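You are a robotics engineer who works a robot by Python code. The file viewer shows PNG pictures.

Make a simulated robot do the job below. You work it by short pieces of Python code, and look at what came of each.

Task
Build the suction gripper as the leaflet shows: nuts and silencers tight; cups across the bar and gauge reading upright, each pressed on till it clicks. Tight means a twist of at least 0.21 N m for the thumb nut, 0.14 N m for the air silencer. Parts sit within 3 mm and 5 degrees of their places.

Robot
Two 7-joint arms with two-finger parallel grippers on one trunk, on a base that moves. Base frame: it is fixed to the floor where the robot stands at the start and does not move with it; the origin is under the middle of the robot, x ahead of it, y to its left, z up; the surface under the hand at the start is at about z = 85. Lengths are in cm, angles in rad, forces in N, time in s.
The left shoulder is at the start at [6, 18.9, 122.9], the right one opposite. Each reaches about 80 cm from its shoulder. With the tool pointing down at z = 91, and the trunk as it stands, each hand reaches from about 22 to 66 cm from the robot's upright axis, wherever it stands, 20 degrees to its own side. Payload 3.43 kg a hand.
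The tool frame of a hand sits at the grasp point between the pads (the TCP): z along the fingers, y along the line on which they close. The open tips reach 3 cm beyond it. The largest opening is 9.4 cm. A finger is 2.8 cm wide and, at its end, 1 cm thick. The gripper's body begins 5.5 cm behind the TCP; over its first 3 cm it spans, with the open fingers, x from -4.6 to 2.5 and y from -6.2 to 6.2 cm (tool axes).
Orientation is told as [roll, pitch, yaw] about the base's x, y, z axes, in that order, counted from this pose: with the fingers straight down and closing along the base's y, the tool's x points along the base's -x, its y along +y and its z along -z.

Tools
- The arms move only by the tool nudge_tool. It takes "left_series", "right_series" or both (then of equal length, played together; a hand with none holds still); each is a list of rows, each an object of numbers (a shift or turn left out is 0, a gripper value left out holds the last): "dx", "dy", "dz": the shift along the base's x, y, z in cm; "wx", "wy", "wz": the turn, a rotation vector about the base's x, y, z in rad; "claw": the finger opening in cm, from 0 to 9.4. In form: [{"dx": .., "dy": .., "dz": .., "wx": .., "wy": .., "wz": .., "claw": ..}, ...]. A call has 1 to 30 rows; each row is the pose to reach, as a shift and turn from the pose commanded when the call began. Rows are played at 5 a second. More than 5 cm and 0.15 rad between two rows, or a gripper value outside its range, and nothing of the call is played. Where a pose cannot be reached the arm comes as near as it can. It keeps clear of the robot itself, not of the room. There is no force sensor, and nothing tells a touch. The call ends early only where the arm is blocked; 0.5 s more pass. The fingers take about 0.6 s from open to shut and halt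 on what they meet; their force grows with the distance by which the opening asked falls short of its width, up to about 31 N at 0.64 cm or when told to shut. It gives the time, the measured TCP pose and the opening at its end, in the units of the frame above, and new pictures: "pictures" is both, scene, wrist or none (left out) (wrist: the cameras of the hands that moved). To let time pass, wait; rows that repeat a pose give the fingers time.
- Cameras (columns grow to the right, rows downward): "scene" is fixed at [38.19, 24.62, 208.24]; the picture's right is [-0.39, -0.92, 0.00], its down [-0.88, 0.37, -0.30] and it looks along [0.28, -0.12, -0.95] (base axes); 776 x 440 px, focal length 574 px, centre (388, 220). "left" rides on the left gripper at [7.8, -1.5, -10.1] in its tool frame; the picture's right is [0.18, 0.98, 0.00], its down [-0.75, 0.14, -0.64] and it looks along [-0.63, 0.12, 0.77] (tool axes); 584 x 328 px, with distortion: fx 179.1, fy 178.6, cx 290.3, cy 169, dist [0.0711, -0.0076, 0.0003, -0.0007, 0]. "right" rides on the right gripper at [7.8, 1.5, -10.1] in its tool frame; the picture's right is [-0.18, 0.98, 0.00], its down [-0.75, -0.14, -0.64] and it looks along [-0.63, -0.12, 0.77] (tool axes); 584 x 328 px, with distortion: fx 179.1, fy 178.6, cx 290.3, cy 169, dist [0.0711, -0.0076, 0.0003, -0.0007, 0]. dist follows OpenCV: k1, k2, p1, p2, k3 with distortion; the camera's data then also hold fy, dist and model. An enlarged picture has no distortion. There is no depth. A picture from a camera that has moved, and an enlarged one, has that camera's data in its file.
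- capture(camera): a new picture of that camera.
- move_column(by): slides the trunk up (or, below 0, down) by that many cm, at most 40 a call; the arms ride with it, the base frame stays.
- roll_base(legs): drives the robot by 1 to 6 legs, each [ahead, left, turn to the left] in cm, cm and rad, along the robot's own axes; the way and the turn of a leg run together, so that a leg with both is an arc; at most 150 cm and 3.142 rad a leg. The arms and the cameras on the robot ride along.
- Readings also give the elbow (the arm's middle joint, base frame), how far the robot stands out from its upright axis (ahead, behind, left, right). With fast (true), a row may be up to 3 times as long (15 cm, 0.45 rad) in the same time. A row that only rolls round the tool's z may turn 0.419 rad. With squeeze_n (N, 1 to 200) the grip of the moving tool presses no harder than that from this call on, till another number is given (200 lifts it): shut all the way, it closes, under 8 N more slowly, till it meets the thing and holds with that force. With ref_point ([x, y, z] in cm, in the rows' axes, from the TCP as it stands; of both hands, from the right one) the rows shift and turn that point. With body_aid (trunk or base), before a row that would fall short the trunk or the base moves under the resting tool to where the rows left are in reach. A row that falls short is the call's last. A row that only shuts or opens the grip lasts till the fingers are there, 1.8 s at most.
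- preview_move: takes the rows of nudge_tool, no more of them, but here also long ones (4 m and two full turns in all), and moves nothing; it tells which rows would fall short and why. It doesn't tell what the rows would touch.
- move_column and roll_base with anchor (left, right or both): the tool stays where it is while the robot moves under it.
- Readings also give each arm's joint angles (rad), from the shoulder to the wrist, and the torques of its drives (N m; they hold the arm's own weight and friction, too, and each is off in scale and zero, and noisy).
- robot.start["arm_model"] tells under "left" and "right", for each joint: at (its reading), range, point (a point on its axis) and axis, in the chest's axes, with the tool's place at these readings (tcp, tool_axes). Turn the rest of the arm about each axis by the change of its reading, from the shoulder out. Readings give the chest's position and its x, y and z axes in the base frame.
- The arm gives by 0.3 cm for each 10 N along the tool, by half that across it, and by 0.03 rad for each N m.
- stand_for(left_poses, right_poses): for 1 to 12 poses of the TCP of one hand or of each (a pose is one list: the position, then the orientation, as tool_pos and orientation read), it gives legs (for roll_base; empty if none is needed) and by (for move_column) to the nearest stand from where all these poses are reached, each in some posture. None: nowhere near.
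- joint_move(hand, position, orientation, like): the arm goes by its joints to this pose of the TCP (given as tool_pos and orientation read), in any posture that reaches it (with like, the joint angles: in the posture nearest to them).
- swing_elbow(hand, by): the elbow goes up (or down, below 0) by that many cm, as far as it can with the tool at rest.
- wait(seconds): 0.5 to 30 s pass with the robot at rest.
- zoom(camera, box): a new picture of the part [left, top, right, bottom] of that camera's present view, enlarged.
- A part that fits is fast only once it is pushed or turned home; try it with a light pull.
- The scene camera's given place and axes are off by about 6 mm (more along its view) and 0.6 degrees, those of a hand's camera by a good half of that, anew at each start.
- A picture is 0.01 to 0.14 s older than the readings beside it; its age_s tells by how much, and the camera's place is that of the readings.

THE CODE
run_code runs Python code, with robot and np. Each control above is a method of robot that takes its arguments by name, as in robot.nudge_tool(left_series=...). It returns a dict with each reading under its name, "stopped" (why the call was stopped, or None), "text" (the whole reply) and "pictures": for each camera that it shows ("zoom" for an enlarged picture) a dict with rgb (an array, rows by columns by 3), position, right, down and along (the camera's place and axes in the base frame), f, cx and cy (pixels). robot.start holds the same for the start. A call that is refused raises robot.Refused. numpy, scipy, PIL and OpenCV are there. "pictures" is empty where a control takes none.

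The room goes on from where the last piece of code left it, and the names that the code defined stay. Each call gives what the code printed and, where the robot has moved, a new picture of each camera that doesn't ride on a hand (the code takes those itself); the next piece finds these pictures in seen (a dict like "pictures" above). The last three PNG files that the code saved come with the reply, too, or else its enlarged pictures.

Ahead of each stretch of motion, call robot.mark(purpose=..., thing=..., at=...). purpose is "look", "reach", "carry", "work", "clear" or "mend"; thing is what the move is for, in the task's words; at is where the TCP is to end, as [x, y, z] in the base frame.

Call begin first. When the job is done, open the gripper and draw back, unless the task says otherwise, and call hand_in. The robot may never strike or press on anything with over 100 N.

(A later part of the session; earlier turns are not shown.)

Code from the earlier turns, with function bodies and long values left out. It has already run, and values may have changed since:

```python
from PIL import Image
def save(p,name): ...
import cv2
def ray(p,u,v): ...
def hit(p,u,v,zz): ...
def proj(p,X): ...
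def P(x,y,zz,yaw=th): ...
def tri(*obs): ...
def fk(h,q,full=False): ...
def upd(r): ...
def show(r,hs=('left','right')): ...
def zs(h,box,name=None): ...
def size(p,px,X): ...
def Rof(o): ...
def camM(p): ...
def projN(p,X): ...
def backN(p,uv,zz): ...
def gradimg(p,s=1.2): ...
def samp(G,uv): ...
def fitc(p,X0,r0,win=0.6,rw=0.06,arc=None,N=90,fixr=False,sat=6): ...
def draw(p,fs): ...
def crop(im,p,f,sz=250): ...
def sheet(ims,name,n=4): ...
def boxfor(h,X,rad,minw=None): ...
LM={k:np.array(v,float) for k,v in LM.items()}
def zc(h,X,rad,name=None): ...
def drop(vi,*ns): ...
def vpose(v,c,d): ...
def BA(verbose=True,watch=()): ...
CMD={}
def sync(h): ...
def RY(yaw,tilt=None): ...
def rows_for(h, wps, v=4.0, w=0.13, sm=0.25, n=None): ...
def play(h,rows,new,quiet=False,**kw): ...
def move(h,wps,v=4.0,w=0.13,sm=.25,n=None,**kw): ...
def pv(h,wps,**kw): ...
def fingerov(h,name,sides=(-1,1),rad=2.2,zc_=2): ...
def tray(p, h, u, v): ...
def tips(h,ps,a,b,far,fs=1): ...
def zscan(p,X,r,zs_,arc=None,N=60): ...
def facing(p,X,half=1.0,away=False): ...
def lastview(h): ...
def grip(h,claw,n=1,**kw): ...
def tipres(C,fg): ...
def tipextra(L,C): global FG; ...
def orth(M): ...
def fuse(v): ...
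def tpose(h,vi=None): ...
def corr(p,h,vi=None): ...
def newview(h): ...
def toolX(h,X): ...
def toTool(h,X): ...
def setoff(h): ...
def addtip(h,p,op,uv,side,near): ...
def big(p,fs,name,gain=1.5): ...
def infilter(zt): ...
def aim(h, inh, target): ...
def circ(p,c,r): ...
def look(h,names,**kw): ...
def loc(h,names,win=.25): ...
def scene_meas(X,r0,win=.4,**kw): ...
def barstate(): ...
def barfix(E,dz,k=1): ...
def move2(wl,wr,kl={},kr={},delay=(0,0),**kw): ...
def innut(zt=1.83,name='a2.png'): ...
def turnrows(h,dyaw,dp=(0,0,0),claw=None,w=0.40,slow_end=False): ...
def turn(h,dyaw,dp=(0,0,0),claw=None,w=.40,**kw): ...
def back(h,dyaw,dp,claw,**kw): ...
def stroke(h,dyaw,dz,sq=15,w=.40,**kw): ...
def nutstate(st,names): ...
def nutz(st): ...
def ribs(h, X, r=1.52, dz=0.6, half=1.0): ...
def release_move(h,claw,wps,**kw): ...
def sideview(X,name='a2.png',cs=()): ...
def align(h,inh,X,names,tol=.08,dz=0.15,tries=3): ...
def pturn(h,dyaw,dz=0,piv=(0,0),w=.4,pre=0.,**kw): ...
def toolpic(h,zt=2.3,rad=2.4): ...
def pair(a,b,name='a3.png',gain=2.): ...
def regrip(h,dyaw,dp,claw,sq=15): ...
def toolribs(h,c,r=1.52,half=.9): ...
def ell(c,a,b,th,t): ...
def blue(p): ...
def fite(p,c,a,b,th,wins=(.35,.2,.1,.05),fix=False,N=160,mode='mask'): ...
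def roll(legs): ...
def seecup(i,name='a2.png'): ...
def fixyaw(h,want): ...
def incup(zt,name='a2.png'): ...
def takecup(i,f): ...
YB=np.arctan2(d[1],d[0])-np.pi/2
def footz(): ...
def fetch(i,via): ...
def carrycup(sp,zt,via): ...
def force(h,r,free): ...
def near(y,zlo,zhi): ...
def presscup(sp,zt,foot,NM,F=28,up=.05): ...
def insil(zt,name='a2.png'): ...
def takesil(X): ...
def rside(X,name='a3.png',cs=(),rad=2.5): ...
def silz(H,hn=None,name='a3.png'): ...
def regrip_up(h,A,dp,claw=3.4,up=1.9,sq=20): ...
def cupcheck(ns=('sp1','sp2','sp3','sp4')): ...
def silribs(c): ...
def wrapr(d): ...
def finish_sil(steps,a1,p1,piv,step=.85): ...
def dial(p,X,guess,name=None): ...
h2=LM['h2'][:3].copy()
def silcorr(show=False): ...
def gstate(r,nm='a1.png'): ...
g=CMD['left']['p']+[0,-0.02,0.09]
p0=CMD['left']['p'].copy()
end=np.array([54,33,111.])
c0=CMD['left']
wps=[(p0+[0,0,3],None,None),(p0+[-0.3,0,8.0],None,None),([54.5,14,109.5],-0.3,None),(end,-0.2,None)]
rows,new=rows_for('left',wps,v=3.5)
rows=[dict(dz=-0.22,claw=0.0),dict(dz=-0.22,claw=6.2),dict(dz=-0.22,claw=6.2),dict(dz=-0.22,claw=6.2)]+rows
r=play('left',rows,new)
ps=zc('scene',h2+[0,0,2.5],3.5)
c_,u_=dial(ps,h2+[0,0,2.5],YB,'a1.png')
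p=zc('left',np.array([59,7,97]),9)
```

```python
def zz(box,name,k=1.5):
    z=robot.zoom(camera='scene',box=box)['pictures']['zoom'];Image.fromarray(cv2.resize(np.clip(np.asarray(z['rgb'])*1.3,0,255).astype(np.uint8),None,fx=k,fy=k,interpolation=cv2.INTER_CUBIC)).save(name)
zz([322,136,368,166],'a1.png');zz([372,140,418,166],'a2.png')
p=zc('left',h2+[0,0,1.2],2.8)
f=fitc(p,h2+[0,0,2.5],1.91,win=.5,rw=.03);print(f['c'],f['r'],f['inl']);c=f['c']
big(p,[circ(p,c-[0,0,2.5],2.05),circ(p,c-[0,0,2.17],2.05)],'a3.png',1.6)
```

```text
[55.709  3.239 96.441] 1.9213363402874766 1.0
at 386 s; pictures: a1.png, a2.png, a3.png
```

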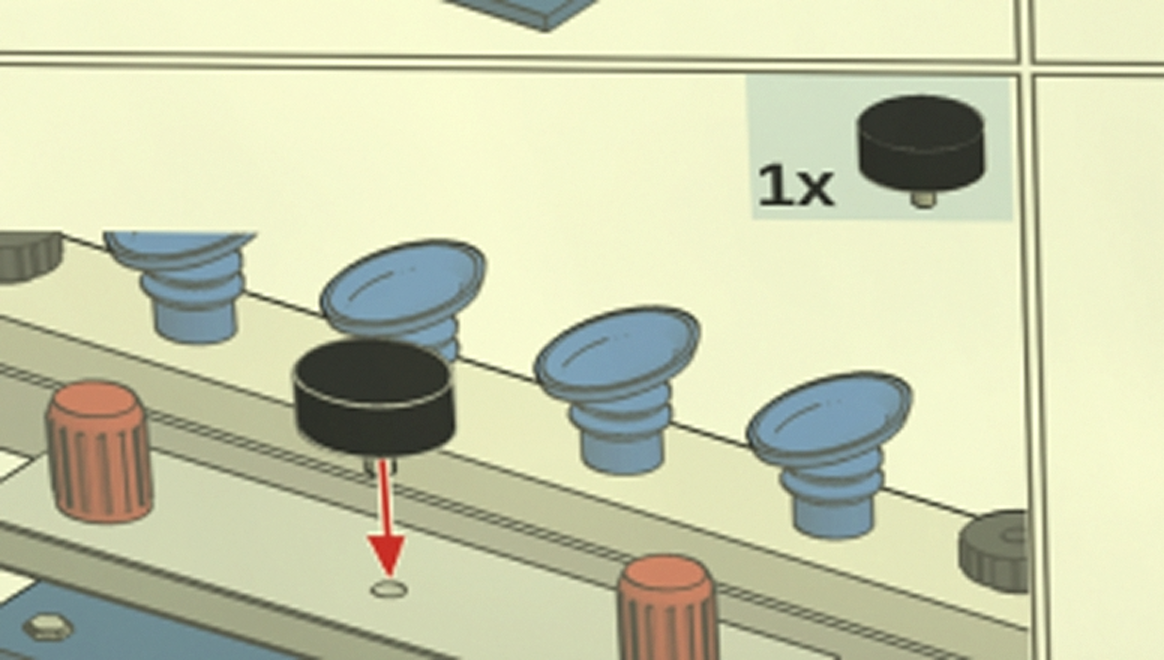

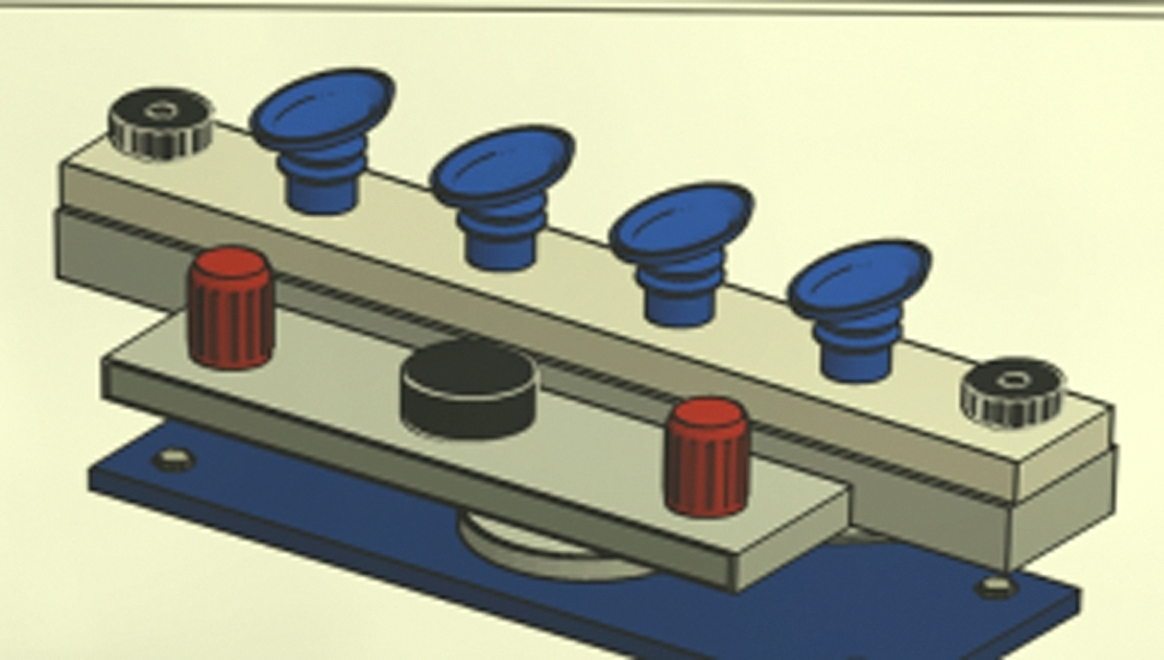

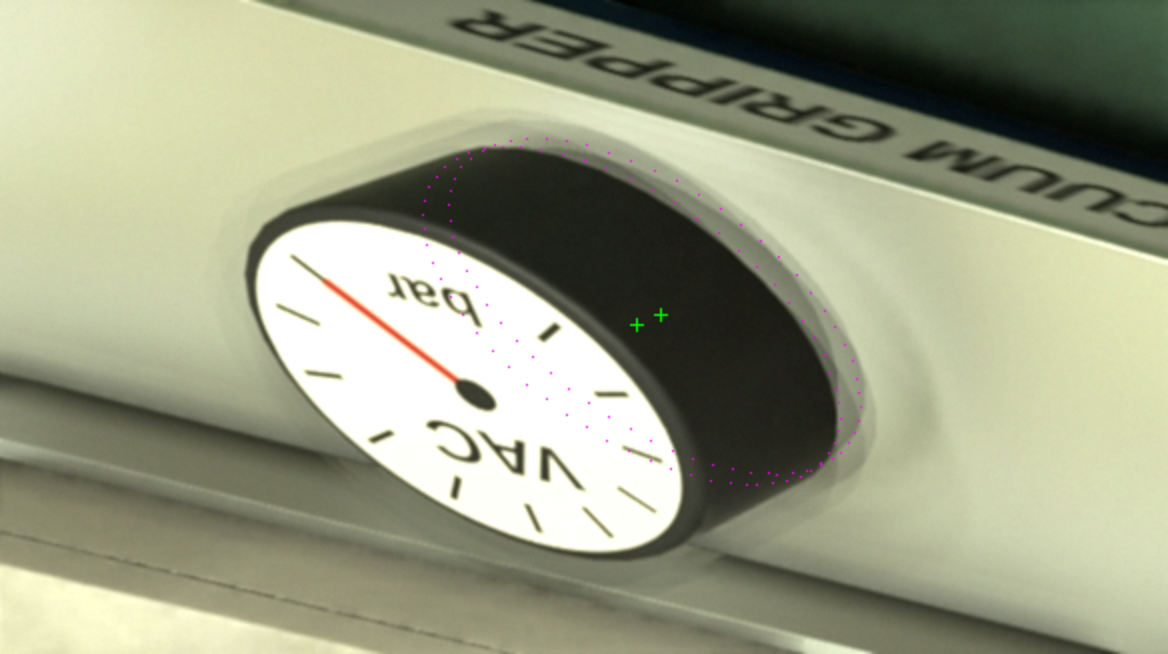

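Request:
hand_in()

```text
Handed in.
```

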